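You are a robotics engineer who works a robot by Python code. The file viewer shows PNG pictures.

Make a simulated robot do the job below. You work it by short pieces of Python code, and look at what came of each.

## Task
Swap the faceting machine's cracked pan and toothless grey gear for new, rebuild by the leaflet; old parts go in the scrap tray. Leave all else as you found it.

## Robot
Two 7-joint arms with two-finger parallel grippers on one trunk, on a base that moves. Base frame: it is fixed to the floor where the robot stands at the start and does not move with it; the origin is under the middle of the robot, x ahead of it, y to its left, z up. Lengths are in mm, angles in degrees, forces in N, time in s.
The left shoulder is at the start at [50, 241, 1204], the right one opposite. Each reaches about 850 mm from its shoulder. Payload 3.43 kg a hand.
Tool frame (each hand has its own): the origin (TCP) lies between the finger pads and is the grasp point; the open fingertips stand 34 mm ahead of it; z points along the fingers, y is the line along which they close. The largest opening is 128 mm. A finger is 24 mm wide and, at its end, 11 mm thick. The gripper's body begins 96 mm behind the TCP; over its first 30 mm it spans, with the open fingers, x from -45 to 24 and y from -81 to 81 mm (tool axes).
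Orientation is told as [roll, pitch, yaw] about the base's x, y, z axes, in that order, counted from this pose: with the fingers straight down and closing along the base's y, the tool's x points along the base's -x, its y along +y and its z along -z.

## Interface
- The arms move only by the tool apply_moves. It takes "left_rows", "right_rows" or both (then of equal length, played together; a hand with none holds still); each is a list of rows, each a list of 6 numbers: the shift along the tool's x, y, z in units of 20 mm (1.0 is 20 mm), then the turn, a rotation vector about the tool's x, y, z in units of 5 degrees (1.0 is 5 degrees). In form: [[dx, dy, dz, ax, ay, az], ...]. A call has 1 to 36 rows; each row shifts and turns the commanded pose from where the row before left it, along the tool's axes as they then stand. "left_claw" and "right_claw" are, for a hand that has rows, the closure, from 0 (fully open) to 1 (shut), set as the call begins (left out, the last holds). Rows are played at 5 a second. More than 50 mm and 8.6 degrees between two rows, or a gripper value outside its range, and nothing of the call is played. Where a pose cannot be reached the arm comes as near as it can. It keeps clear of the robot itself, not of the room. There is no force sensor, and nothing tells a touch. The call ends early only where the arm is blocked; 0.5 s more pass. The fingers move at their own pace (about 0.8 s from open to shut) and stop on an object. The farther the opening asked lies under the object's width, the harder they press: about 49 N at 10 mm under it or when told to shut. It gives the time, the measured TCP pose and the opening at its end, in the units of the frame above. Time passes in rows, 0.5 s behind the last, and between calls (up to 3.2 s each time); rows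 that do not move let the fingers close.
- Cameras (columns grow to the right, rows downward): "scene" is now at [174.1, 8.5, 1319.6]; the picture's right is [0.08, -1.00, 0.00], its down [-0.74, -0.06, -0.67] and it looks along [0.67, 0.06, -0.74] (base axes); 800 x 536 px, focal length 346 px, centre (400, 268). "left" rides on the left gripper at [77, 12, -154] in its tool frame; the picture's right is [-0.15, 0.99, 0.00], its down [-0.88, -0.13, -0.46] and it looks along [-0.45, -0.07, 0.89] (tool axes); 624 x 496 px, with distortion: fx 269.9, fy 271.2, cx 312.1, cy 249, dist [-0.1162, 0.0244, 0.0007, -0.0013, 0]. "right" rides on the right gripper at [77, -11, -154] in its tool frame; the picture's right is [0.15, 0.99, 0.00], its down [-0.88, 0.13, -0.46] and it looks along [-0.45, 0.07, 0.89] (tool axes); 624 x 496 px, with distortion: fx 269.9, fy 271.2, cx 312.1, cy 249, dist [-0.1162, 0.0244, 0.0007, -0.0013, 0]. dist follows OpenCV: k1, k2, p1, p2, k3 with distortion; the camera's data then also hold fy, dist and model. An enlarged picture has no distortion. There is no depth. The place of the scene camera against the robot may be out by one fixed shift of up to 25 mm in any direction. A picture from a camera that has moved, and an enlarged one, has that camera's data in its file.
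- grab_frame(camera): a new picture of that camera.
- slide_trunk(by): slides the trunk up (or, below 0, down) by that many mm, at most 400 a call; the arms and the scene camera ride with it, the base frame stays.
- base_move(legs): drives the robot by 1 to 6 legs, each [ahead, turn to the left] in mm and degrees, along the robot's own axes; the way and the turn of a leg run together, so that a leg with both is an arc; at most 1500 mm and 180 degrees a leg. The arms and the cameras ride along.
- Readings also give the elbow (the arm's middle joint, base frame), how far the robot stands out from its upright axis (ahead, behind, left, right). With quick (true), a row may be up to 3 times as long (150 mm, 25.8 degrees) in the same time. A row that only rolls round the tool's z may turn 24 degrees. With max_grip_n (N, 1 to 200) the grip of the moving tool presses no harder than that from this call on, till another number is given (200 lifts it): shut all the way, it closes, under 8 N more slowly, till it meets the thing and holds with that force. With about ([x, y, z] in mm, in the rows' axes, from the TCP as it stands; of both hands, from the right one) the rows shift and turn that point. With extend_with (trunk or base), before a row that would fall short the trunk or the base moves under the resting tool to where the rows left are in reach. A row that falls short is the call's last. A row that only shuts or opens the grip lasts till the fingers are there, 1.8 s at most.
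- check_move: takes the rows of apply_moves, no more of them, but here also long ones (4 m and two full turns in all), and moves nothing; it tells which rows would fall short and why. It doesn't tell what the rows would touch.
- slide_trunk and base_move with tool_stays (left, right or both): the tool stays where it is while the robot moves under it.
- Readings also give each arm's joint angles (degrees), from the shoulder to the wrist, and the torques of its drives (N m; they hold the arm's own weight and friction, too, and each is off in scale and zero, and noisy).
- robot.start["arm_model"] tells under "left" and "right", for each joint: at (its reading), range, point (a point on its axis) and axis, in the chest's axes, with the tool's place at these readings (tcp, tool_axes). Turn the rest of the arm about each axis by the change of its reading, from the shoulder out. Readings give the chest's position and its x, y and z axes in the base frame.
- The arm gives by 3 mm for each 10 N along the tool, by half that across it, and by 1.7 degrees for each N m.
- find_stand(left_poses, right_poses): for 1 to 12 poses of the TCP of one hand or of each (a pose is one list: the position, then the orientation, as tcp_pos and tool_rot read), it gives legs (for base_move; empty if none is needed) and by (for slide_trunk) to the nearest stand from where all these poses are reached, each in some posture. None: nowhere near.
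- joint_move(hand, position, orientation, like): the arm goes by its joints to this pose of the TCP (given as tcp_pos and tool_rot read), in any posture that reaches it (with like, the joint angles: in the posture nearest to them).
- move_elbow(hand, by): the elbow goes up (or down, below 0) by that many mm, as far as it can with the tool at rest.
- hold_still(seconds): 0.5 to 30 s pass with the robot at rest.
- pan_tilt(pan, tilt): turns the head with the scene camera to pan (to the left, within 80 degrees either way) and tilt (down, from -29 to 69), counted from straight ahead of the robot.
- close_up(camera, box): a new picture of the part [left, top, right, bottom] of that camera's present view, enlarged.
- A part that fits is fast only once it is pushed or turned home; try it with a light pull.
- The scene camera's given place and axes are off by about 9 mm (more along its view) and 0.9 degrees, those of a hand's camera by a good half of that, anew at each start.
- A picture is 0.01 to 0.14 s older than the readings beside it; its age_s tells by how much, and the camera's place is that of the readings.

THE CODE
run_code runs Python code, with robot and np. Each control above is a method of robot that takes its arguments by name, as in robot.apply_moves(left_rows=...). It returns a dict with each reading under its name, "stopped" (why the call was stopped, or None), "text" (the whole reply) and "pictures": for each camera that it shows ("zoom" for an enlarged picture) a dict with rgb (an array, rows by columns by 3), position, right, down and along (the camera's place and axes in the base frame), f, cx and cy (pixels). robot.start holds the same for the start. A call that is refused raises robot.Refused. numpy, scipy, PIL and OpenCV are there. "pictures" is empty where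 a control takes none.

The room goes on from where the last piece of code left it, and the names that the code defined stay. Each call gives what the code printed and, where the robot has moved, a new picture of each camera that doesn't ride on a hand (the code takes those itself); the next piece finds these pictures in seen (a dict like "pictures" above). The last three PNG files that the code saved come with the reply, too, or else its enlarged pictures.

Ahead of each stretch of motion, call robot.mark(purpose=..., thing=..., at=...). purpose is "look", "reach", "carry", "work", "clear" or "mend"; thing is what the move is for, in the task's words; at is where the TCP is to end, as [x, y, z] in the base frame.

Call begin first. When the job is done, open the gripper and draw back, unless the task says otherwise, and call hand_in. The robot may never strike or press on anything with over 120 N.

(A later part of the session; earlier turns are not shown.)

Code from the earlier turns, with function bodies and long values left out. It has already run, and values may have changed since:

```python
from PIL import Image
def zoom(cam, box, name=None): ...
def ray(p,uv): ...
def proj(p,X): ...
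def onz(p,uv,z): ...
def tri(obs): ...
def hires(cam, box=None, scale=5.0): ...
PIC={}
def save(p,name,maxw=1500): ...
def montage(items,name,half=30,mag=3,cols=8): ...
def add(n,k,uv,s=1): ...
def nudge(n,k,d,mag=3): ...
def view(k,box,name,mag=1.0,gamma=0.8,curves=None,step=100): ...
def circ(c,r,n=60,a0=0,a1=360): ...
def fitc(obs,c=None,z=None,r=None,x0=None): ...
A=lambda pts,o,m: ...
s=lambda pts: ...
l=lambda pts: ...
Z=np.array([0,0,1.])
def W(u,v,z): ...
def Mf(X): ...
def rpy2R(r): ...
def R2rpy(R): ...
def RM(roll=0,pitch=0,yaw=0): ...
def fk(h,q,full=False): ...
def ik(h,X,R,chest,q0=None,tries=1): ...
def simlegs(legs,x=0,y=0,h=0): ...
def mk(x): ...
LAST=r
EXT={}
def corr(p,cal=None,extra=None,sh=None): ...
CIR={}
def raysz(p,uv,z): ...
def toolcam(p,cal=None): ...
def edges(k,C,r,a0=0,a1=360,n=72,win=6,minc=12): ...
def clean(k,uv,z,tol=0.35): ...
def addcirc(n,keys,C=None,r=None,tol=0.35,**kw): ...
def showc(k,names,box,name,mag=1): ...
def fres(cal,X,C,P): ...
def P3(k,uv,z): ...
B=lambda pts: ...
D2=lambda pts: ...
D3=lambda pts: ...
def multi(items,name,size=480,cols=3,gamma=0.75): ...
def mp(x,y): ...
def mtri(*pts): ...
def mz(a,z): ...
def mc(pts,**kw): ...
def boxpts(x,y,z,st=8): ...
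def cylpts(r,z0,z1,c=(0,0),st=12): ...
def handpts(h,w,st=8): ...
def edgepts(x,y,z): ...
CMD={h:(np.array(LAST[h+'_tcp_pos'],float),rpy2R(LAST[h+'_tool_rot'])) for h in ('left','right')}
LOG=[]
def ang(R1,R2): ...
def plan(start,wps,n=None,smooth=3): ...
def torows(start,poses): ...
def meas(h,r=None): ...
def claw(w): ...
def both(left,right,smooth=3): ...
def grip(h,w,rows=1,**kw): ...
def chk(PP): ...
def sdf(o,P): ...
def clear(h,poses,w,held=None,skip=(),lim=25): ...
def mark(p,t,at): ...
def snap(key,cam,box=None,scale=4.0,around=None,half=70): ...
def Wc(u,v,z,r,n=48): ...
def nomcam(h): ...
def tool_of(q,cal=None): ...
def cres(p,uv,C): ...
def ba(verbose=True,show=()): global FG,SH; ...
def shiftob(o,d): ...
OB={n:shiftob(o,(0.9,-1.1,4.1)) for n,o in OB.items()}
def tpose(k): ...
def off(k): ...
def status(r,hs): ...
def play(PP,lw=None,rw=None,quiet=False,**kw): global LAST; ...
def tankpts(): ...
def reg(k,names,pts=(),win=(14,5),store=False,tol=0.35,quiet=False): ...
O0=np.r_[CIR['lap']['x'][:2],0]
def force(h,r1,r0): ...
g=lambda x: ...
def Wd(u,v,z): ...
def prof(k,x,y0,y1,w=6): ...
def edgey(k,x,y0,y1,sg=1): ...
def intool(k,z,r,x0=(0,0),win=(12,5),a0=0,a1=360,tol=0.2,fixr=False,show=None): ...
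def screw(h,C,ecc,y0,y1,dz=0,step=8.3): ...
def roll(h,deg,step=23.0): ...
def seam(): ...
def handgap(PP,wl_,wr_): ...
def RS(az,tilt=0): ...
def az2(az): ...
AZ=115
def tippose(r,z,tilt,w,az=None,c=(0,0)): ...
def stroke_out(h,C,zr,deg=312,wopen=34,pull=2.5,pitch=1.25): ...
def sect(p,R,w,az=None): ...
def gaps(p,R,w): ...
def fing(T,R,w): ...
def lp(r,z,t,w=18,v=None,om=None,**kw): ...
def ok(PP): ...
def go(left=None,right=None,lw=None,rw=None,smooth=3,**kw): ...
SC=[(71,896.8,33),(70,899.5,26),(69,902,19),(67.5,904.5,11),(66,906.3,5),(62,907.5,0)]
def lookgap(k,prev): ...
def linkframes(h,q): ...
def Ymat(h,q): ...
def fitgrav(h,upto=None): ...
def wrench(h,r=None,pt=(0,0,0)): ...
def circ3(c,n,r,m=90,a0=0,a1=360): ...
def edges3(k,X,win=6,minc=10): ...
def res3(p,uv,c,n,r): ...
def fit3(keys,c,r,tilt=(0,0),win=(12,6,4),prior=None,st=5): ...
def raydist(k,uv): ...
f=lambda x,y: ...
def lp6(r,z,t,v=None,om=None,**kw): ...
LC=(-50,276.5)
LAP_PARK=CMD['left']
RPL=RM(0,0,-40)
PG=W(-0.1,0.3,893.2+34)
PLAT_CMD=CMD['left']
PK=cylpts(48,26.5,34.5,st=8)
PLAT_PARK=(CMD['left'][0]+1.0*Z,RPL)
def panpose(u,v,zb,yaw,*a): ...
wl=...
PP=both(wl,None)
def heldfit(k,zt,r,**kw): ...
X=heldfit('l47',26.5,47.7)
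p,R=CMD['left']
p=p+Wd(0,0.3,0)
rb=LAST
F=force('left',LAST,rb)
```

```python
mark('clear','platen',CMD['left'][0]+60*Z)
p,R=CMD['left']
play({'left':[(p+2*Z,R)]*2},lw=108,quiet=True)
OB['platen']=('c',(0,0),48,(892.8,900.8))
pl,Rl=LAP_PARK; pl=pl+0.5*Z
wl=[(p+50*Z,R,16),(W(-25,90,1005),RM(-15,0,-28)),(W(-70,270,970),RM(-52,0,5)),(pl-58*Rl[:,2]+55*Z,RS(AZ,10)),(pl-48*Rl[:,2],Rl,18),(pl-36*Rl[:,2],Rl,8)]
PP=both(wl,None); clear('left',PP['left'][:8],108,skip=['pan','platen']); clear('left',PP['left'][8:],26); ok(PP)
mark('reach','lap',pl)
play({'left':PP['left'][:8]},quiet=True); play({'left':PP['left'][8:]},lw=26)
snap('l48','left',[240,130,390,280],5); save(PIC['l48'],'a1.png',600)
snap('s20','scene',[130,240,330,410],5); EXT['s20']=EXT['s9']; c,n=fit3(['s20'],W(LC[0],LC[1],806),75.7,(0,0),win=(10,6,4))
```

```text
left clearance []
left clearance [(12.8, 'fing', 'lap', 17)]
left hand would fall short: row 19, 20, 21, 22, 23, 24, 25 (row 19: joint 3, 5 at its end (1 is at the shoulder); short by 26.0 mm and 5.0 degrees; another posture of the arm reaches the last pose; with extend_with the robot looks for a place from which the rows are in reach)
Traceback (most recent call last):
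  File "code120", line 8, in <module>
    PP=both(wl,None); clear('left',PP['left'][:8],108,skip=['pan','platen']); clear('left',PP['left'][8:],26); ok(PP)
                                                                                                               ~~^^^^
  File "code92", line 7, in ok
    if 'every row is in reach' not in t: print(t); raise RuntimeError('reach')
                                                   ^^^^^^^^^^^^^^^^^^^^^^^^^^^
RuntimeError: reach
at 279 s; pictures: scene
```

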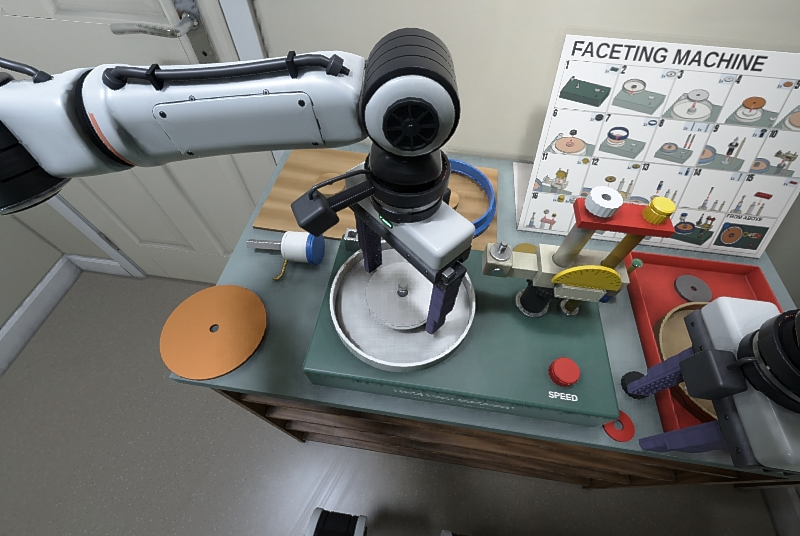

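```python
p,R=CMD['left']
end=[(pl-58*Rl[:,2]+55*Z,RS(AZ,3)),(pl-48*Rl[:,2],Rl,18),(pl-36*Rl[:,2],Rl,8),(pl,Rl,12)]
cands={
'A':[(p+50*Z,R,16),(W(-20,60,1000),RM(-20,0,-25)),(W(-40,130,990),RM(-60,0,5)),(W(-70,220,960),RS(AZ,0))],
'B':[(p+50*Z,R,16),(W(0,80,1020),RM(-25,-10,-30)),(W(-10,180,1010),RM(-70,-10,-10)),(W(-60,290,950),RS(105,0))],
'C':[(p+50*Z,R,16),(W(-25,90,1005),RM(-15,0,-28)),(W(-60,220,1000),RM(-70,0,0)),(W(-90,330,960),RS(AZ,-5))],
'D':[(p+50*Z,R,16),(W(0,100,1000),RM(0,-35,-45)),(W(-20,220,970),RM(-45,-30,-20)),(W(-80,340,920),RS(AZ,5))],
'E':[(p+50*Z,R,16),(W(-25,90,1005),RM(-15,0,-15)),(W(-50,250,970),RM(-45,0,30)),(W(-90,370,900),RS(125,15))]}
for n,w in cands.items():
    print(n,end=' '); chk(both(w+end,None))
```

```text
A 37 rows: left hand would fall short: row 19, 20, 21, 22, 23, 24, 25, 26, 27, 28, 29, 30, 31, 32, 33, 34, 35, 36 (row 19: joint 3, 5 at its end (1 is at the shoulder); short by 26.0 mm and 9.0 degrees; another posture of the arm reaches the last pose; with extend_with the robot looks for a place from which the rows are in reach)
B 34 rows: every row is in reach
C 35 rows: left hand would fall short: row 19, 20, 21, 22, 23, 24, 25, 26, 27, 28, 29, 30, 31, 33 (row 19: joint 3, 5 at its end (1 is at the shoulder); short by 8.0 mm and 2.0 degrees; another posture of the arm reaches the last pose; with extend_with the robot looks for a place from which the rows are in reach)
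D 36 rows: left hand would fall short: row 21, 22, 23, 24, 25, 26, 27, 28, 29, 30, 31, 32, 34, 36 (row 21: joint 3, 5 at its end (1 is at the shoulder); short by 11.0 mm and 5.0 degrees; another posture of the arm reaches the last pose; with extend_with the robot looks for a place from which the rows are in reach)
E 33 rows: left hand would fall short: row 26, 27, 28, 32, 33 (row 26: joint 1, 3, 6 at its end (1 is at the shoulder); short by 9.0 mm and 1.0 degrees; another posture of the arm reaches the last pose; with extend_with the robot looks for a place from which the rows are in reach)
at 279 s; pictures: scene
```

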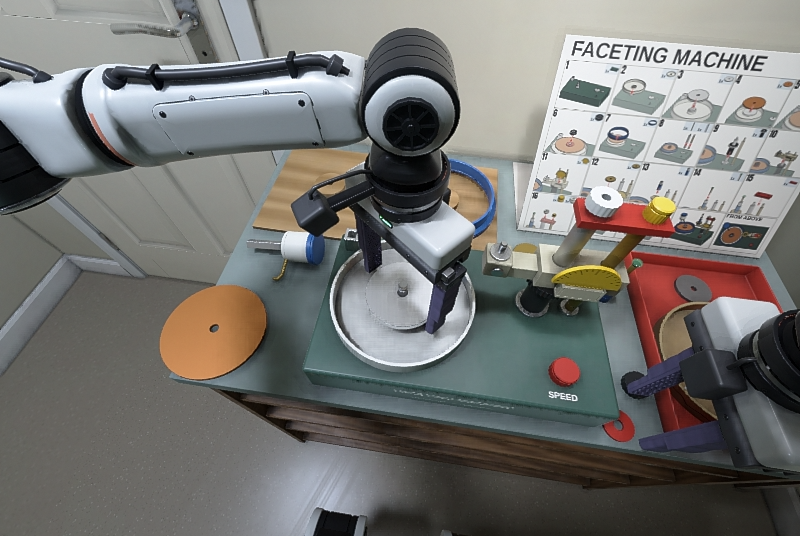

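```python
dL=Wd(-0.3,-0.3,1.0)
back=[lp6(49.2,840,-1,c=LC),lp6(49.2,935,-1,c=(-42,215)),lp6(49.2,940,-1,c=(-12,50)),lp6(49.2,925,-1),lp(49.3,908.6,9,13),lp(62,907.5,0),lp(71,896.8,33),lp(110,925,33)]
chk(both(cands['B']+end+back,None))
PP=both(cands['B']+end[:-1],None); clear('left',PP['left'][:8],108,skip=['pan','platen']); clear('left',PP['left'][8:],26); ok(PP)
mark('reach','lap',pl)
play({'left':PP['left'][:7]},quiet=True); play({'left':PP['left'][7:]},lw=26); print(Mf(LAST['left_elbow']))
snap('l48','left',[240,130,390,280],5); save(PIC['l48'],'a1.png',600)
snap('s20','scene',[130,240,330,410],5); EXT['s20']=EXT['s9']; c,n=fit3(['s20'],W(LC[0],LC[1],806),75.7,(0,0),win=(10,6,4))
```

```text
56 rows: every row is in reach
left clearance []
left clearance [(12.8, 'fing', 'lap', 22)]
left at [-99.7 382.2 802.1] off [ 0.4 -2.6  0.6] rot [-0.08, 0.4, 0.1] w 25.8 q [-6, 45, 4, 38, 138, -108, -38] tq [3.6, 11.6, 2.3, 2.4, 0.9, -0.6, 0.0] t 286.9 
[-349.1  412.8  984.9]
centre [-50.8 275.9 806.8] tilt u,v [0.08, 0.0] {'s20': (90, 0.21)}
at 287 s; pictures: scene, a1.png
```

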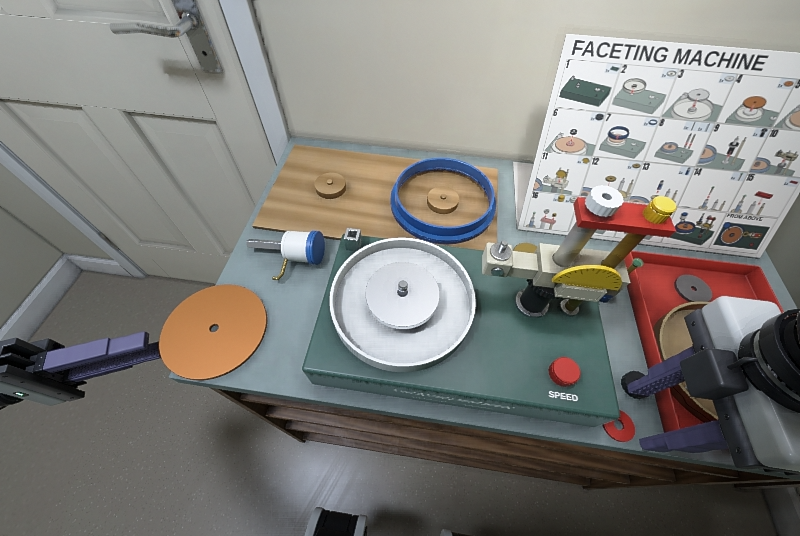

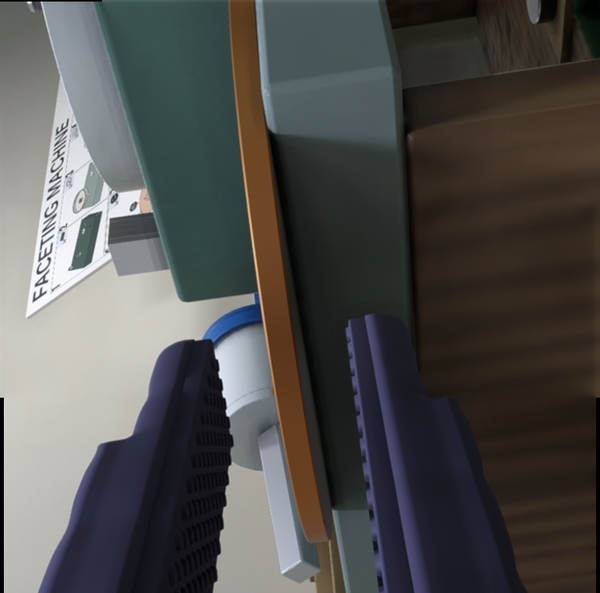

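```python
go(left=[(pl-2.5*Rl[:,2]+0.5*Z,Rl,8)],smooth=2)
def tipr(k,zt,c):
    p=corr(PIC[k]); return p
snap('s21','scene',[130,240,330,410],5); EXT['s21']=EXT['s9']
snap('l49','left',[240,130,390,280],5)
m,R=meas('left'); print('tip radius by reading',np.linalg.norm((m+34*R[:,2]-W(-50.8,275.9,0))[:2]))
a=view('s12',[100,330,400,560],None,2); b=view('s21',[100,330,400,560],None,2); Image.fromarray(np.hstack([a,b])).save('a1.png')
```

```text
left at [-86.7 352.2 801.8] off [-0.8 -2.2 -0.2] rot [-0.04, 0.31, 0.1] w 25.8 q [-11, 43, 6, 48, 139, -101, -34] tq [3.7, 10.9, 2.7, 2.6, 0.9, -0.5, 0.0] t 288.3 
tip radius by reading 50.366387344509434
at 288 s; pictures: scene, a1.png
```

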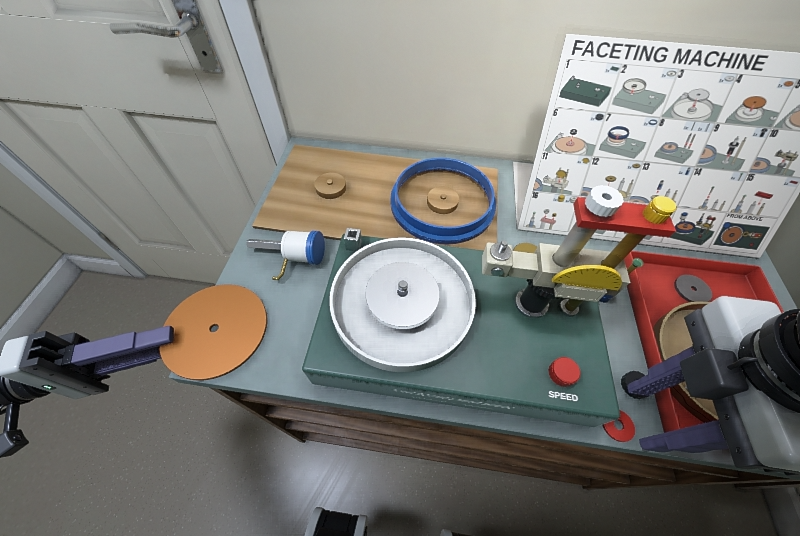

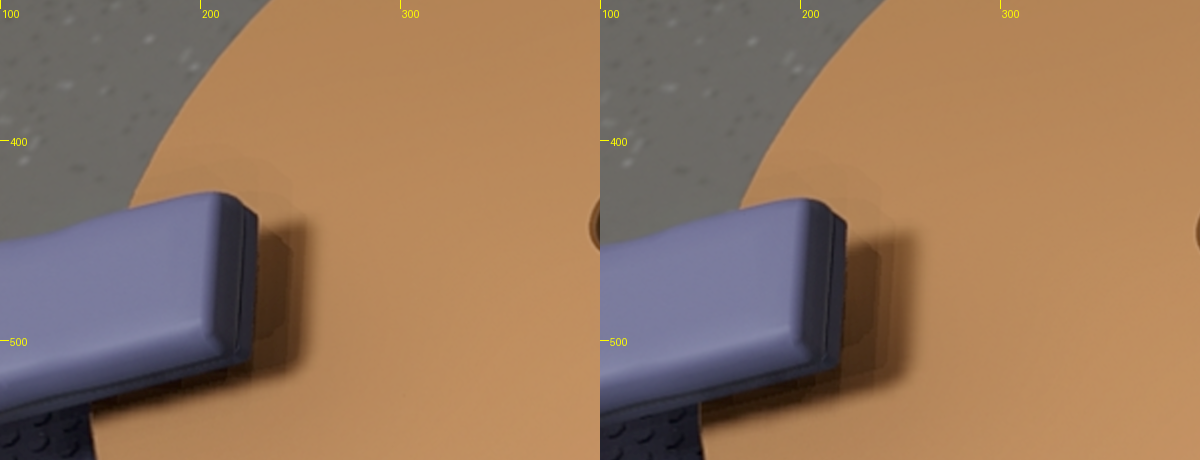

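```python
import inspect
print(Mf(CMD['left'][0]), Mf(CMD['right'][0]))
print(OB.keys())
```

```text
[-85.9 354.5 802. ] [ -98.6 -302.8  891.8]
dict_keys(['table', 'base', 'board', 'socket', 'head', 'carriage', 'protr', 'mast', 'wheel', 'bar', 'knobs', 'speed', 'stand', 'wall', 'leaflet', 'trayL', 'trayR', 'trayF', 'trayB', 'tank', 'chuck', 'stud', 'ring', 'spindle', 'nut', 'washer', 'lap', 'collar', 'ogear', 'opan', 'stand2', 'pan', 'platen'])
at 288 s; pictures: none, as the robot has not moved
```

```python
print(OB['lap'],OB['pan'],OB['platen'],OB['ring'],OB['tank'])
r=robot.grab_frame(camera='left'); from PIL import Image
a=r['pictures']['left']['rgb']; b=robot.grab_frame(camera='scene')['pictures']['scene']['rgb']
im=Image.new('RGB',(624+800,536)); im.paste(Image.fromarray(a),(0,0)); im.paste(Image.fromarray(b),(624,0)); im.save('now.png')
```

```text
('c', (-50.5, 276), 76, (800, 806)) ('c', (0, 0), 95, (870, 894)) ('c', (0, 0), 48, (892.8, 900.8)) ('c', (259.5, -42), 99.5, (808, 842)) ('b', (40, 132), (152, 284), (800, 858))
at 288 s; pictures: now.png
```

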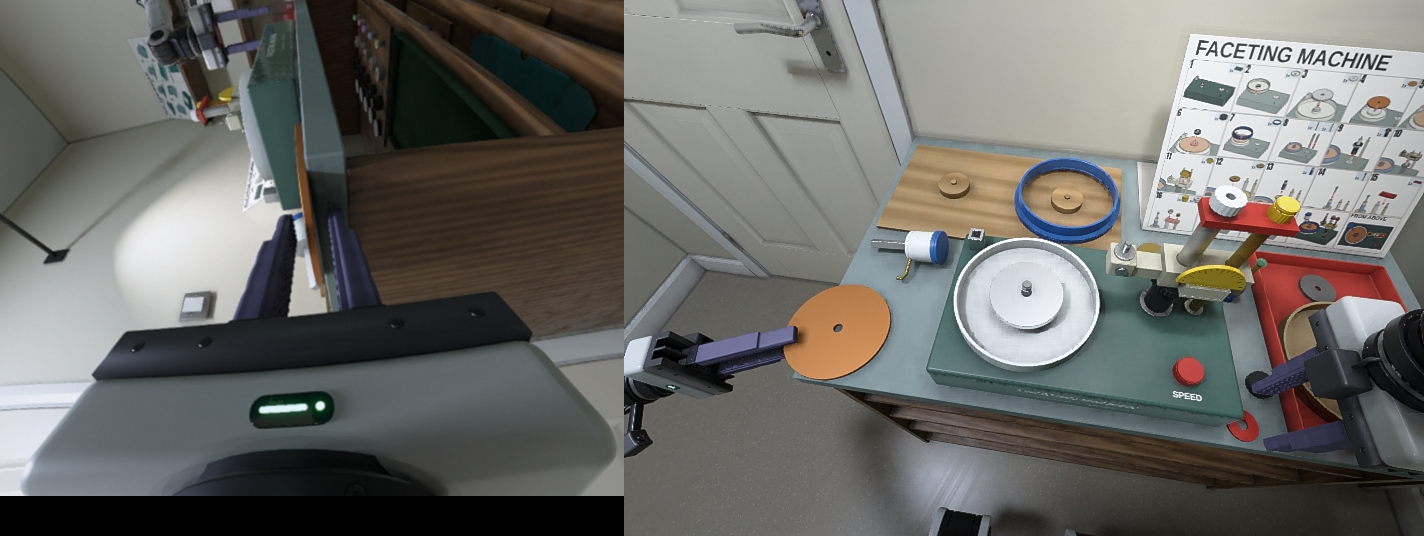

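```python
print(Mf(LAP_PARK[0]),Mf(CMD['left'][0]),ang(LAP_PARK[1],CMD['left'][1]))
print(Mf(lp6(50.4,800,0,c=LC)[0]), Mf(lp6(50.4,800,-1,c=LC)[0]))
mark('reach','lap',CMD['left'][0])
r=grip('left',0,quiet=False)
print(r['left_width'],wrench('left')[0])
```

```text
[-84.9 352.2 801. ] [-85.9 354.5 802. ] 1.2885378859968977e-14
[-85.4 353.3 802. ] [-85.4 353.3 801.4]
left at [-86.7 352.3 802.3] off [-0.8 -2.1  0.3] rot [-0.08, 0.18, 0.1] w 5.4 q [-11, 43, 6, 49, 139, -101, -34] tq [3.4, 10.8, 2.0, 2.4, 0.5, -0.3, 0.0] t 289.1 
5.4 [-0.1  0.4  1.6]
at 289 s; pictures: scene
```

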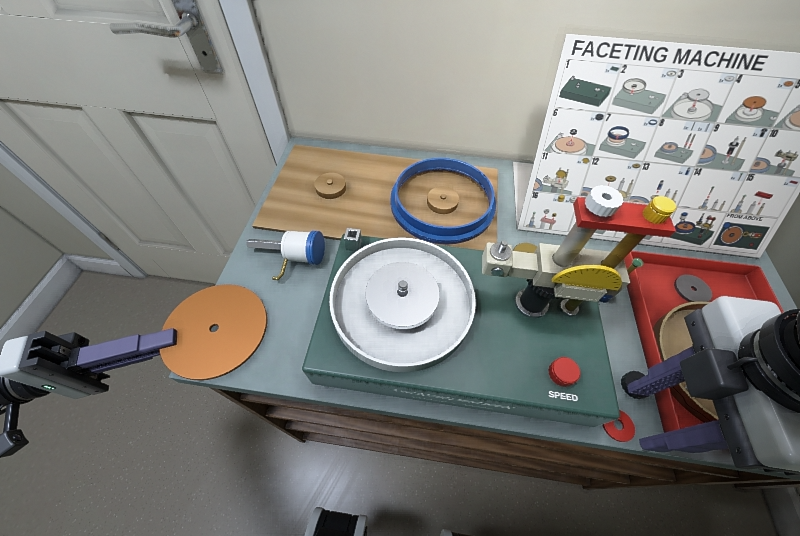

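```python
wp=[lp6(50.4,815,-1,12,c=LC),lp6(50.4,850,-1,22,c=LC),lp6(50.4,935,-1,28,c=(-42,215)),lp6(50.4,942,-1,28,c=(-12,50)),lp6(50.4,938,-1,16,c=(-1,3)),lp6(50.4,930,-1,8,c=(-0.6,0))]
PP=both(wp,None); ok(PP)
th=np.radians(np.arange(0,360,10)); LK=np.array([[rr*np.cos(a),y,84.4+rr*np.sin(a)] for a in th for rr in (76,50,20) for y in (-3,6)])
clear('left',PP['left'][2:],6,LK,skip=('lap',))
mark('carry','lap',wp[-1][0])
play(PP)
print(wrench('left')[0])
snap('lp1','scene',[310,195,540,385]); EXT['lp1']=EXT['s13'].copy()
save(PIC['lp1'],'a.png')
```

```text
left clearance [(12.6, 'held', 'spindle', 14), (13.1, 'held', 'tank', 1), (15.3, 'fing', 'pan', 16), (17.4, 'fing', 'platen', 16), (20.2, 'held', 'head', 15), (21.8, 'fing', 'table', 0)]
left at [-35.5  74.6 932.3] off [ 0.5 -2.3  0.9] rot [-0.22, 0.01, 0.2] w 5.4 q [-23, 32, -2, 116, 122, -50, -3] tq [6.7, 3.0, 3.3, 9.4, 3.0, -0.2, -0.0] t 294.3 
[  0.6  -0.8 -11.4]
at 294 s; pictures: scene, a.png
```

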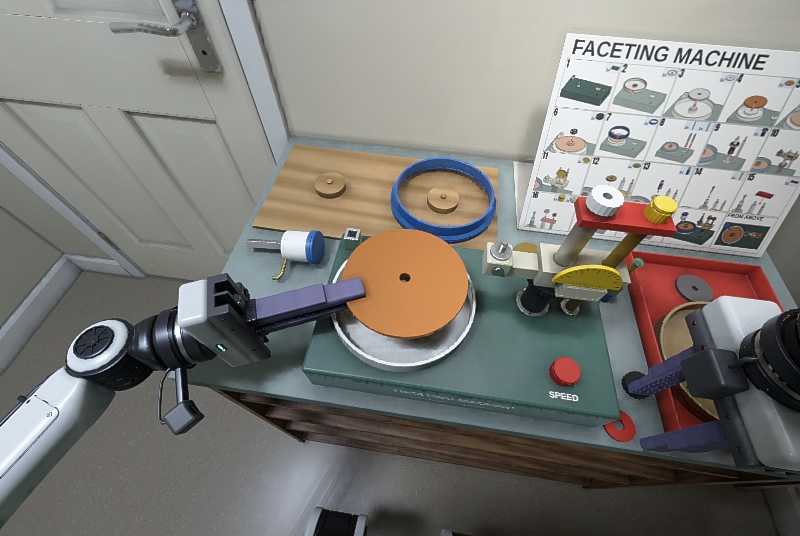

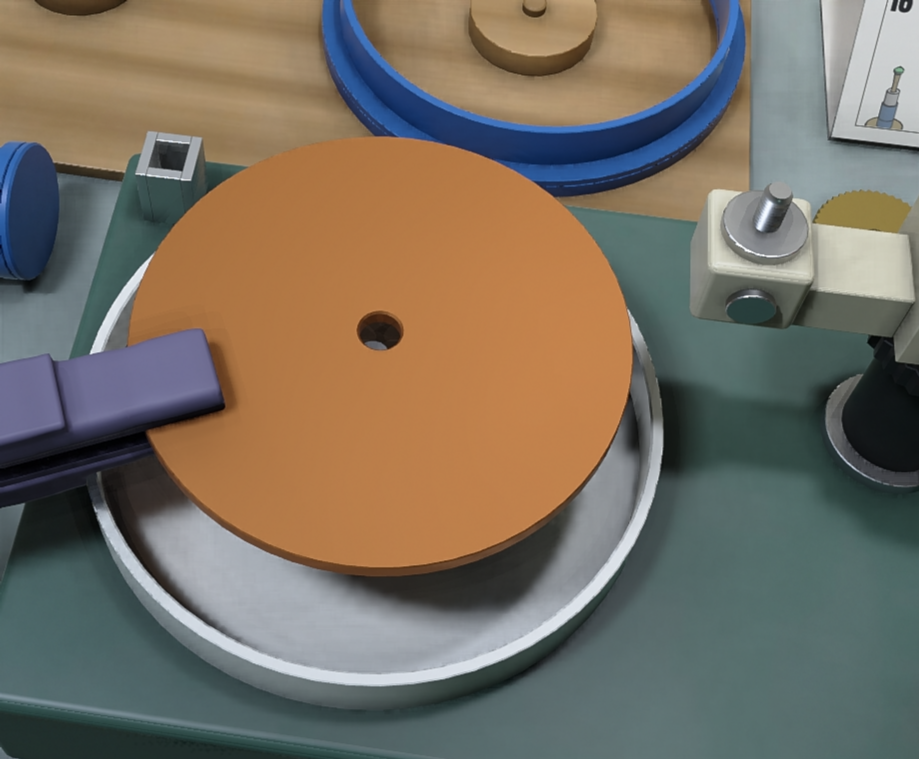

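```python
print(CIR['prim']['x'],Mf(CIR['prim']['x'][:3]),Mf(CIR['lap']['x'][:3]),CIR['lap']['x'][3])
c,n=fit3(['lp1'],W(0,0,934),75.7,(0,0))
print(list(PIC.keys())[-30:])
snap('lp1h','left',[150,60,450,330],4); save(PIC['lp1h'],'b.png')
view('lp1',[0,100,920,760],'a.png',1.3,0.8,[circ3(c,n,75.7),circ3(c,n,6.5),circ(W(0,0,893.8),95),circ(W(0,0,921.4),5)])
```

```text
[592.3 293.2 893.8  95. ] [  0.    0.  893.8] [  0.    0.  906.7] 75.64993758286296
centre [  0.2  -1.9 936.3] tilt u,v [-0.16, 0.58] {'lp1': (84, 0.2)}
['s11', 'l37', 'l38', 's12', 'l39', 'l40', 's13', 'r20', 'l41', 'r21', 'r22', 'r23', 'r24', 'l42', 'l43', 's14', 's15', 'l44', 's16', 'l45', 'l46', 's17', 'l47', 's18', 's19', 'l48', 's20', 's21', 'l49', 'lp1']
at 294 s; pictures: b.png, a.png
```

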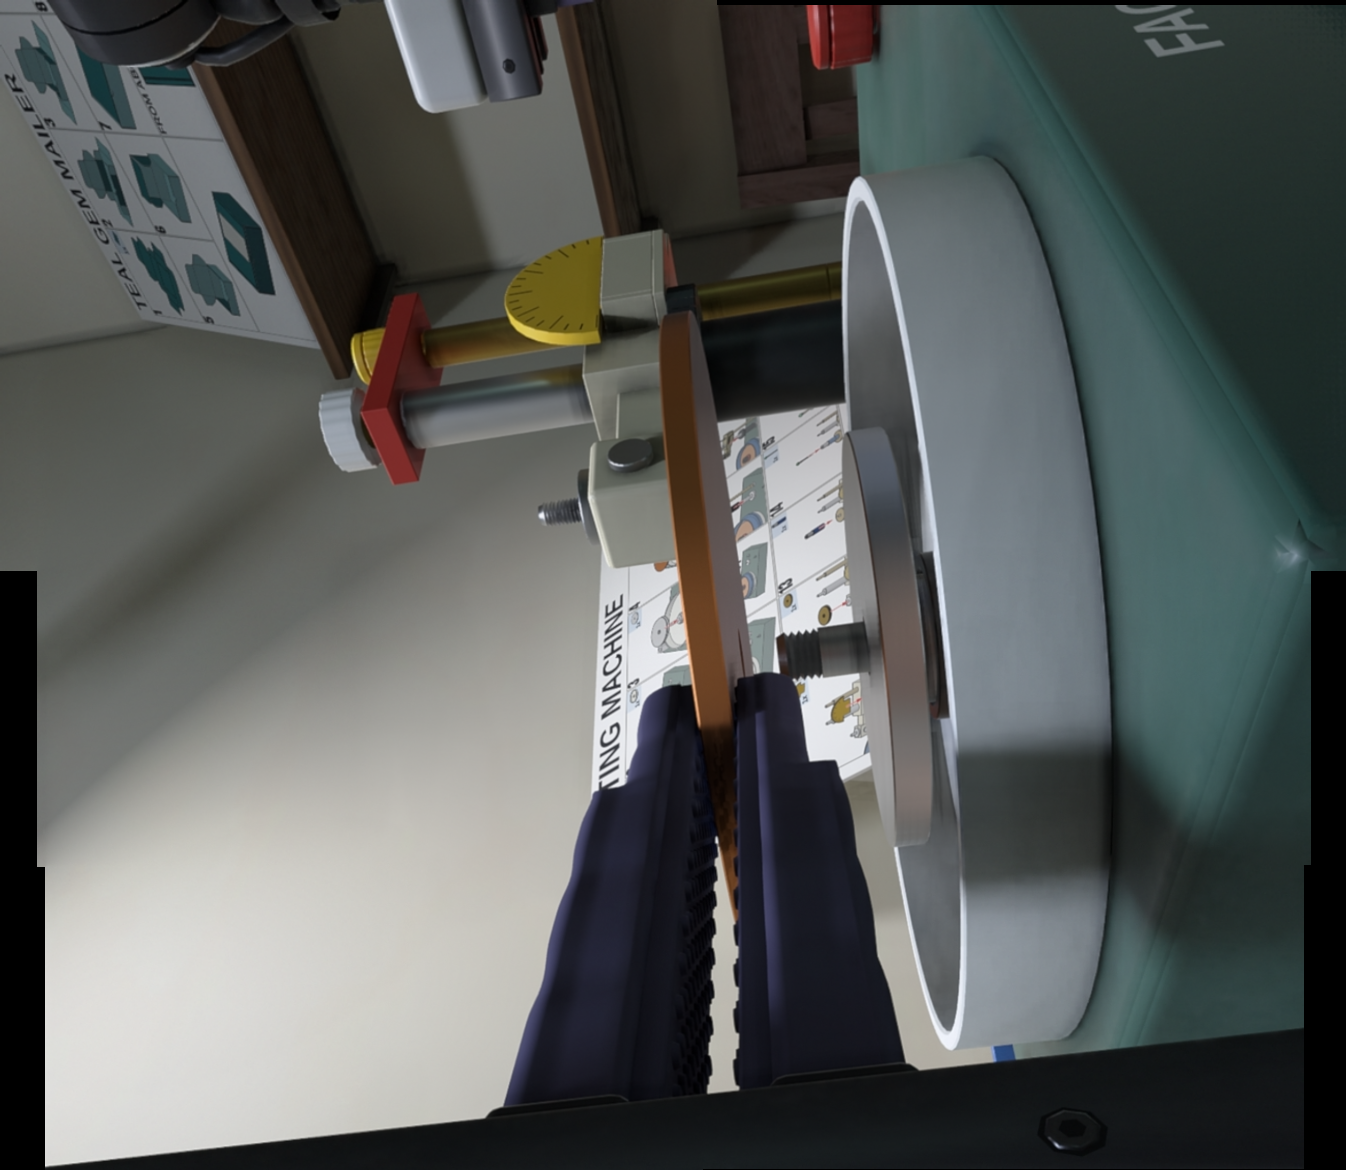

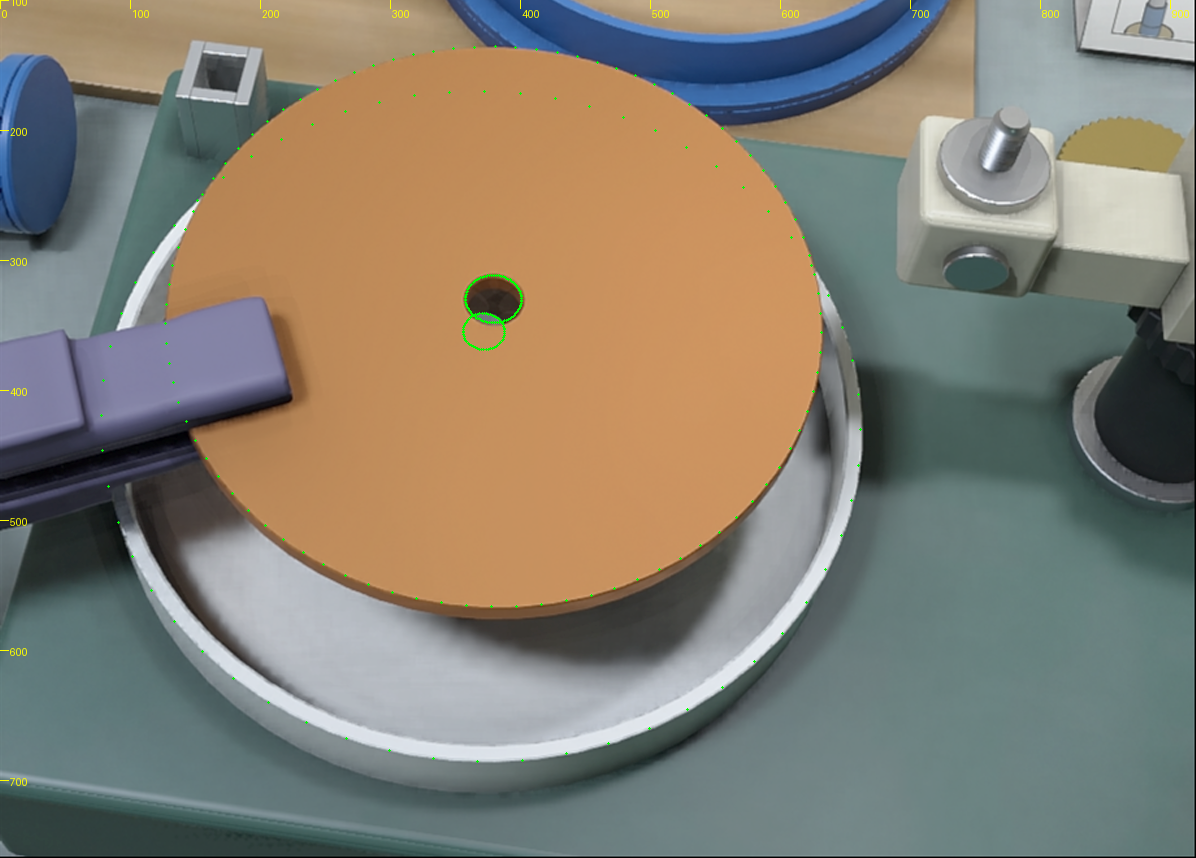

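```python
reg('lp1',['prim','primi'],win=(5,3))
c,n=fit3(['lp1'],W(0,-2,936),75.7,(0,0))
reg('lp1h',['prim','primi'],win=(10,4)); off('lp1h')
view('lp1h',[620,280,1000,930],'a.png',2.0,0.7,[circ3(c,n,75.7),circ3(c-6*n,n,75.7),circ3(c-6*n,n,6.7),circ(W(0,0,893.8),95),circ(W(0,0,921.4),5),circ(W(0,0,905),6),circ(W(0,0,900.8),48)])
view('lp1',[330,290,430,390],'b.png',8,0.6,[circ3(c,n,6.7),circ(W(0,0,921.4),5)])
```

```text
lp1 ext [-0.21, 0.39, -0.06, -0.0, 0.03, 0.01] {'prim': (43, 0.36), 'primi': (34, 0.67)}
centre [  0.2  -1.6 936.1] tilt u,v [-0.16, 0.58] {'lp1': (84, 0.22)}
lp1h ext [2.82, -0.94, -0.89, 0.16, -0.15, 0.01] {'prim': (18, 1.55), 'primi': (20, 1.34)}
lp1h tool [-33.7  75.4 931.8] minus cmd [ 2.3 -1.4  0.4] rot [-0.1, -0.25, 0.48]
at 294 s; pictures: a.png, b.png
```

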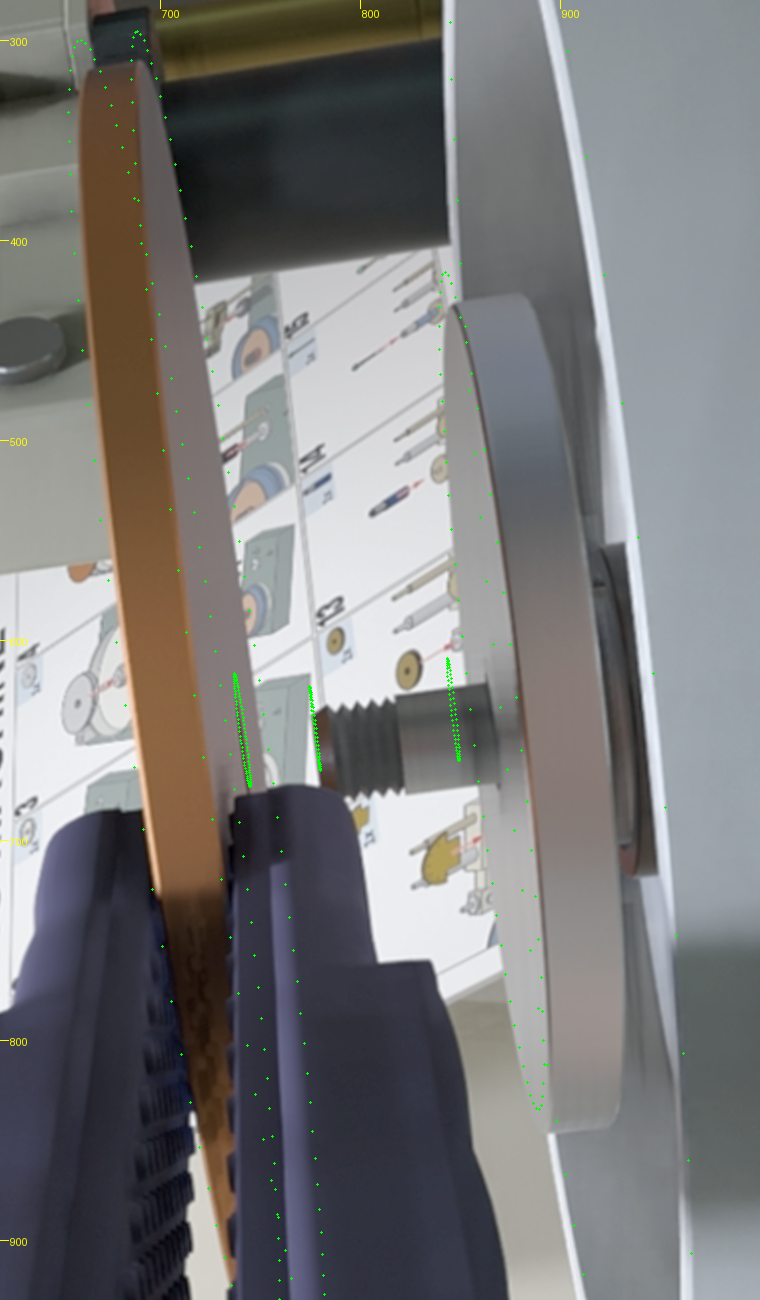

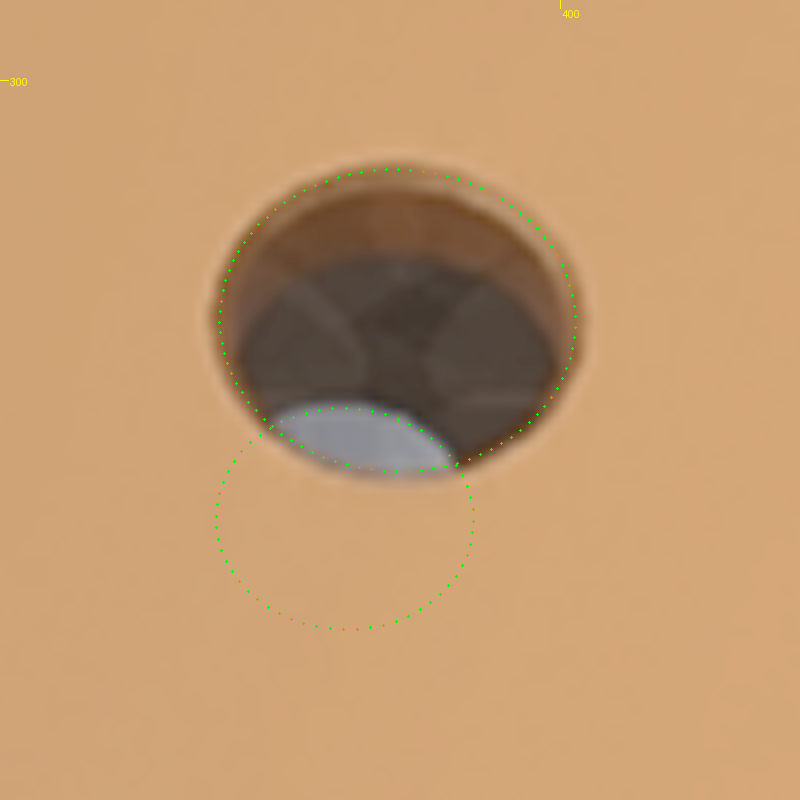

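```python
print(SC)
for r_,z_,t_,w_ in [(50.4,915,0,6),(50.4,913,3,6),(50.3,911,6,6),(50.3,909.5,8,6),(50.3,908.6,9,13),(60,910,9,13),(62,907.5,15,18)]+[tuple(s[:3])+(18,) for s in SC[::-1]]:
    p,R=tippose(r_,z_,t_,w_); zz=z_+(76-r_)*np.tan(np.radians(t_))
    print((r_,z_,t_,w_),'pad z at edge',round(zz,1),gaps(p,R,w_),Mf(p))
for c_,r_ in LOG[-60:]:
    if 'left' in c_:
        m=Mf(c_['left'][0])
        if 890<m[2]<960 and abs(m[1]-80)<50 and m[0]<-20: 
            R=c_['left'][1]; w=r_['left_width']; tip=c_['left'][0]+dL+R@[0,w/2,34]
            print(round(r_['time_s'],1),m,'tip r',round((tip-O0)@az2(AZ),1),'z',round(tip[2],1),'tilt',round(np.degrees(np.arcsin(-R[2,2])),1),'w',w)
```

```text
[(71, 896.8, 33), (70, 899.5, 26), (69, 902, 19), (67.5, 904.5, 11), (66, 906.3, 5), (62, 907.5, 0)]
(50.4, 915, 0, 6) pad z at edge 915.0 [np.float64(2.3), np.float64(2.2), np.float64(2.2)] [-35.7  76.5 918. ]
(50.4, 913, 3, 6) pad z at edge 914.3 [np.float64(1.6), np.float64(2.3), np.float64(2.5)] [-35.6  76.3 917.8]
(50.3, 911, 6, 6) pad z at edge 913.7 [np.float64(0.9), np.float64(2.3), np.float64(2.8)] [-35.4  75.9 917.5]
(50.3, 909.5, 8, 6) pad z at edge 913.1 [np.float64(0.3), np.float64(2.1), np.float64(2.8)] [-35.3  75.7 917.2]
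(50.3, 908.6, 9, 13) pad z at edge 912.7 [np.float64(-0.2), np.float64(1.9), np.float64(2.6)] [-35.   75.1 920.3]
(60, 910, 9, 13) pad z at edge 912.5 [np.float64(-0.3), np.float64(8.8), np.float64(4.7)] [-39.1  83.9 921.7]
(62, 907.5, 15, 18) pad z at edge 911.3 [np.float64(-1.8), np.float64(9.6), np.float64(8.2)] [-39.1  83.8 925. ]
(62, 907.5, 0, 18) pad z at edge 907.5 [np.float64(-5.2), np.float64(2.7), np.float64(2.7)] [-40.6  87.  916.5]
(66, 906.3, 5, 18) pad z at edge 907.2 [np.float64(-5.5), np.float64(3.6), np.float64(4.0)] [-41.9  89.8 918.2]
(67.5, 904.5, 11, 18) pad z at edge 906.2 [np.float64(-4.4), np.float64(3.9), np.float64(4.8)] [-41.9  89.9 919.8]
(69, 902, 19, 18) pad z at edge 904.4 [np.float64(-2.6), np.float64(3.7), np.float64(5.2)] [-41.5  89.  921.6]
(70, 899.5, 26, 18) pad z at edge 902.4 [np.float64(-0.7), np.float64(3.0), np.float64(5.1)] [-40.8  87.6 922.5]
(71, 896.8, 33, 18) pad z at edge 900.0 [np.float64(1.4), np.float64(2.0), np.float64(4.6)] [-40.   85.7 922.9]
192.3 [-44.9  99.3 928.3] tip r 85.2 z 903.2 tilt 33.0 w 17.9
193.8 [-44.9  99.3 928.3] tip r 85.2 z 903.2 tilt 33.0 w 17.9
195.1 [-39.6  88.  920.9] tip r 72.7 z 895.8 tilt 33.0 w 17.9
197.6 [-40.2  89.3 914.9] tip r 63.8 z 906.8 tilt 0.0 w 18.2
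198.4 [-39.1  87.  915.6] tip r 61.3 z 907.5 tilt 0.0 w 18.2
199.5 [-39.1  87.  915.6] tip r 61.3 z 913.0 tilt 0.0 w 7.1
201.7 [-34.3  74.5 919.3] tip r 49.3 z 908.4 tilt 9.0 w 13.4
203.2 [-34.9  75.7 921.5] tip r 49.2 z 919.6 tilt 0.0 w 5.8
294.3 [-36.   76.8 931.4] tip r 50.7 z 930.3 tilt -1.0 w 5.4
at 294 s; pictures: none, as the robot has not moved
```

```python
CL=(-0.8,1.6)
r0=LAST
wp=[lp6(50.4,926,-1,4,c=CL),lp6(50.4,916,0,4,c=CL)]
mark('carry','lap',wp[-1][0])
go(wp,smooth=2)
print(wrench('left')[0],force('left',LAST,r0))
snap('lp2','scene',[310,195,540,385]); EXT['lp2']=EXT['lp1'].copy()
c,n=fit3(['lp2'],W(0,0,921),75.7,(0,1))
snap('lp2h','left',[240,110,420,290],4)
a=view('lp2',[280,260,480,460],None,3.5,0.7,[circ3(c,n,6.9),circ(W(0,0,921.4),5)]); b=Image.fromarray(PIC['lp2h']['rgb'])
im=Image.new('RGB',(a.width+b.width,max(a.height,b.height))); im.paste(a,(0,0)); im.paste(b,(a.width,0)); im.save('a.png')
for s in [(50.4,912.5,4,6),(50.4,912.5,4,15),(55,912,4.5,15),(60,911.3,5,15),(62.5,909,6,15),(65,906.5,7,15),(70,903,16,15),(75,901.3,25,15),(80,903.5,25,15),(110,921,25,15)]:
    p,R=tippose(*s); print(s,round(s[1]+(76-s[0])*np.tan(np.radians(s[2])),1),[float(g) for g in gaps(p,R,s[3])])
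```

```text
left at [-36.6  76.7 919.1] off [-0.4 -1.7  1.1] rot [-0.27, 0.1, 0.2] w 5.4 q [-23, 32, -2, 114, 121, -51, -4] tq [7.8, 3.6, 3.2, 9.3, 3.2, -0.4, 0.0] t 295.8 
[  0.9  -1.  -12.2] [-1.3  0.6 -0.3]
centre [ -0.3  -0.3 921.8] tilt u,v [0.31, 0.16] {'lp2': (84, 0.2)}
(50.4, 912.5, 4, 6) 914.3 [1.6, 2.4, 2.8]
(50.4, 912.5, 4, 15) 914.3 [1.6, 2.4, 2.8]
(55, 912, 4.5, 15) 913.7 [0.9, 2.9, 2.3]
(60, 911.3, 5, 15) 912.7 [-0.0, 7.4, 3.0]
(62.5, 909, 6, 15) 910.4 [-2.3, 7.0, 5.3]
(65, 906.5, 7, 15) 907.9 [-4.9, 4.7, 5.3]
(70, 903, 16, 15) 904.7 [-2.9, 3.4, 4.7]
(75, 901.3, 25, 15) 901.8 [-0.1, 2.3, 4.2]
(80, 903.5, 25, 15) 901.6 [4.4, 2.1, 4.1]
(110, 921, 25, 15) 905.1 [39.0, 29.8, 26.1]
at 296 s; pictures: scene, a.png
```

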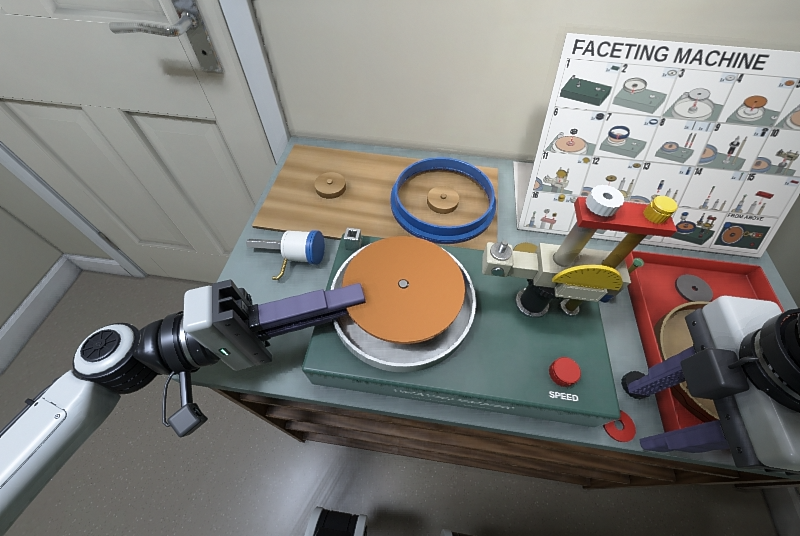

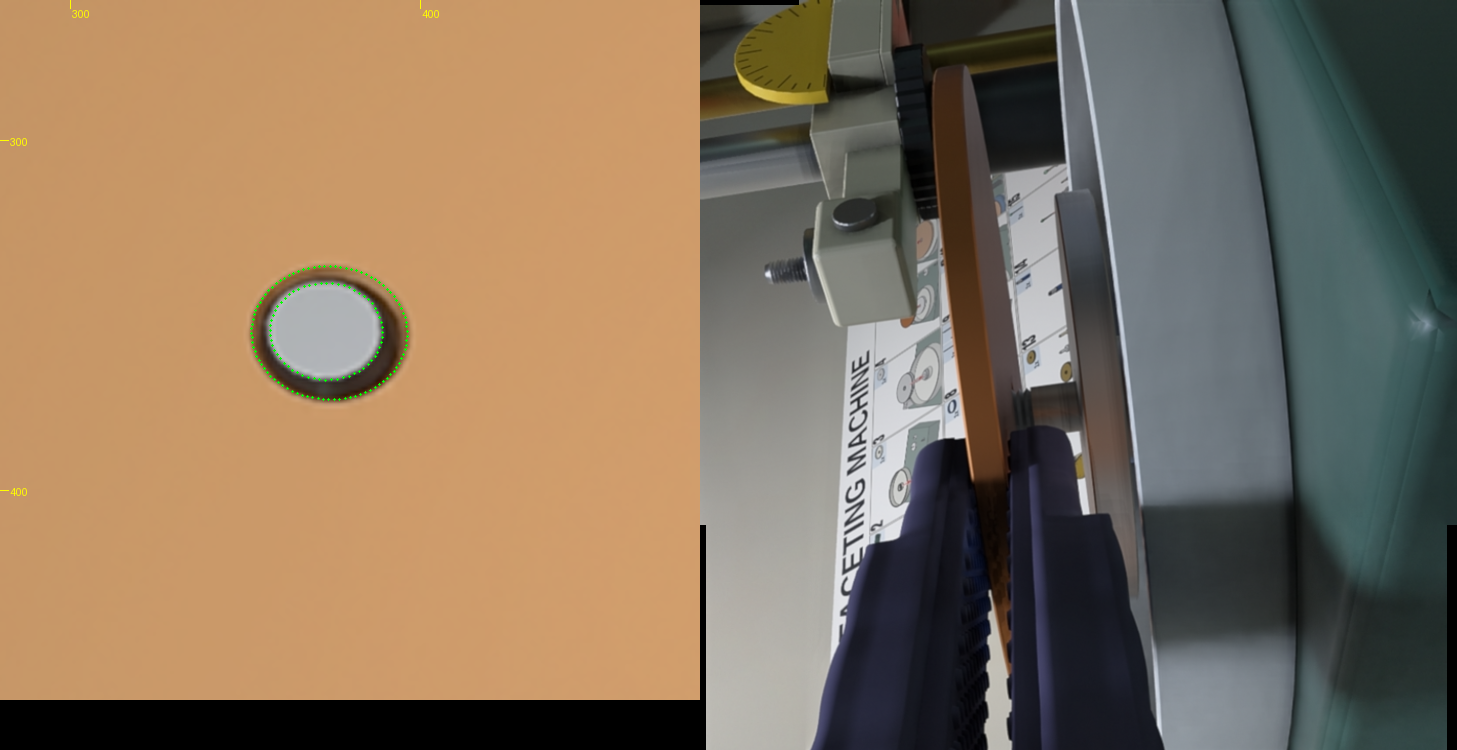

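```python
CL=(-0.6,1.8)
wp=[lp6(50.4,912.5,4,3,1.5,c=CL)]
mark('carry','lap',wp[-1][0])
go(wp,smooth=2)
print(wrench('left')[0],force('left',LAST,r0))
snap('lp3','scene',[310,195,540,385]); EXT['lp3']=EXT['lp1'].copy()
c,n=fit3(['lp3'],W(0,0,914.5),75.7,(1.5,-3.5))
snap('lp3h','left',[240,110,420,330],4); save(PIC['lp3h'],'a.png')
```

```text
left at [-35.2  77.2 917.2] off [ 0.7 -1.1  0.3] rot [-0.0, -0.0, 0.1] w 5.4 q [-23, 36, -3, 117, 118, -47, 1] tq [7.8, 3.2, 3.1, 9.3, 3.0, -0.1, -0.1] t 296.8 
[  0.1   1.3 -11.8] [-2.6  1.8  0.3]
centre [ -3.3   0.6 923. ] tilt u,v [3.06, -5.49] {'lp3': (79, 0.61)}
at 297 s; pictures: scene, a.png
```

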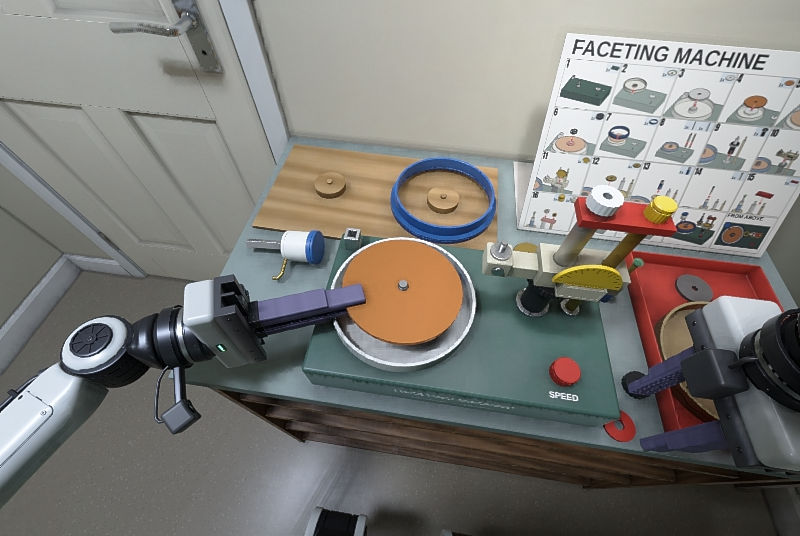

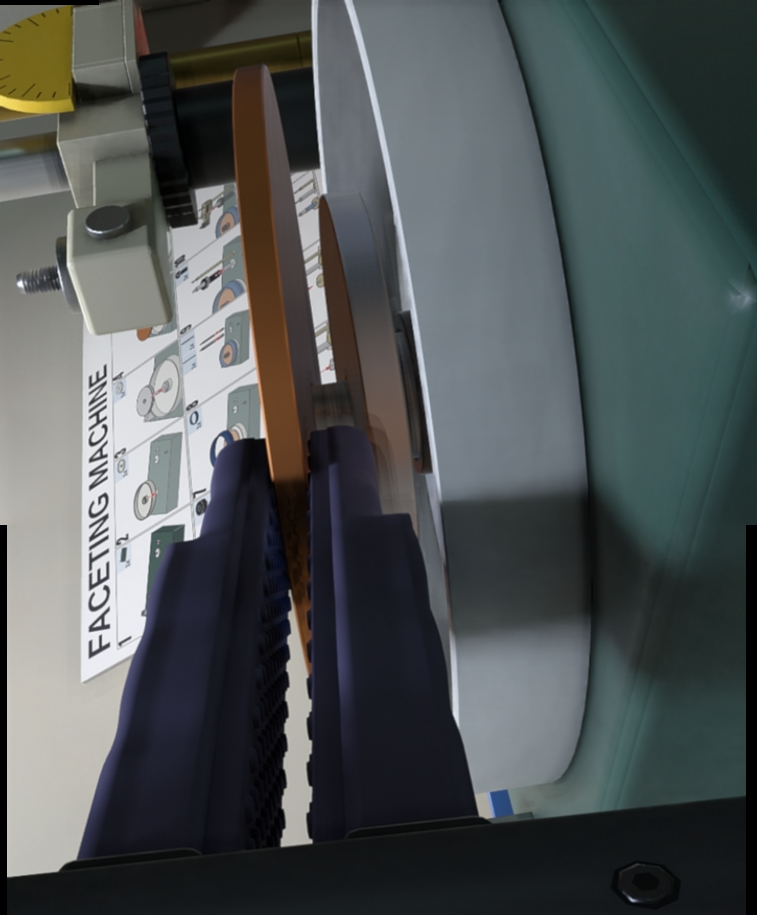

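```python
CL=(-0.9,1.4)
go([lp6(50.4,911.2,6,3,1.5,c=CL)],smooth=1)
print(wrench('left')[0],force('left',LAST,r0))
a=lp(50.4,911.4,6,12.5,c=CL); b=lp(50.4,911.4,6,15,c=CL)
mark('clear','lap',lp(112,922,25,15,c=CL)[0])
play({'left':[a,b,b]},lw=15)
print(wrench('left')[0],force('left',LAST,r0))
snap('lp4h','left',[240,110,420,330],4); save(PIC['lp4h'],'a.png')
```

```text
left at [-36.8  76.3 916.6] off [-0.7 -1.4 -0.1] rot [-0.36, 0.05, 0.3] w 5.4 q [-23, 37, -4, 118, 116, -46, 3] tq [7.5, 2.6, 3.6, 9.4, 3.0, 0.0, -0.0] t 297.4 
[  0.2   1.3 -11.9] [-2.5  1.5  0. ]
left at [-36.3  75.3 921.4] off [-0.5 -2.1 -0. ] rot [0.59, 0.39, 0.3] w 15.3 q [-23, 38, -4, 119, 115, -44, 5] tq [5.5, 3.6, 3.1, 7.8, 2.0, -0.1, -0.1] t 298.3 
[ 1.7 -0.  -7.1] [-0.1 -1.2  3.9]
at 298 s; pictures: scene, a.png
```

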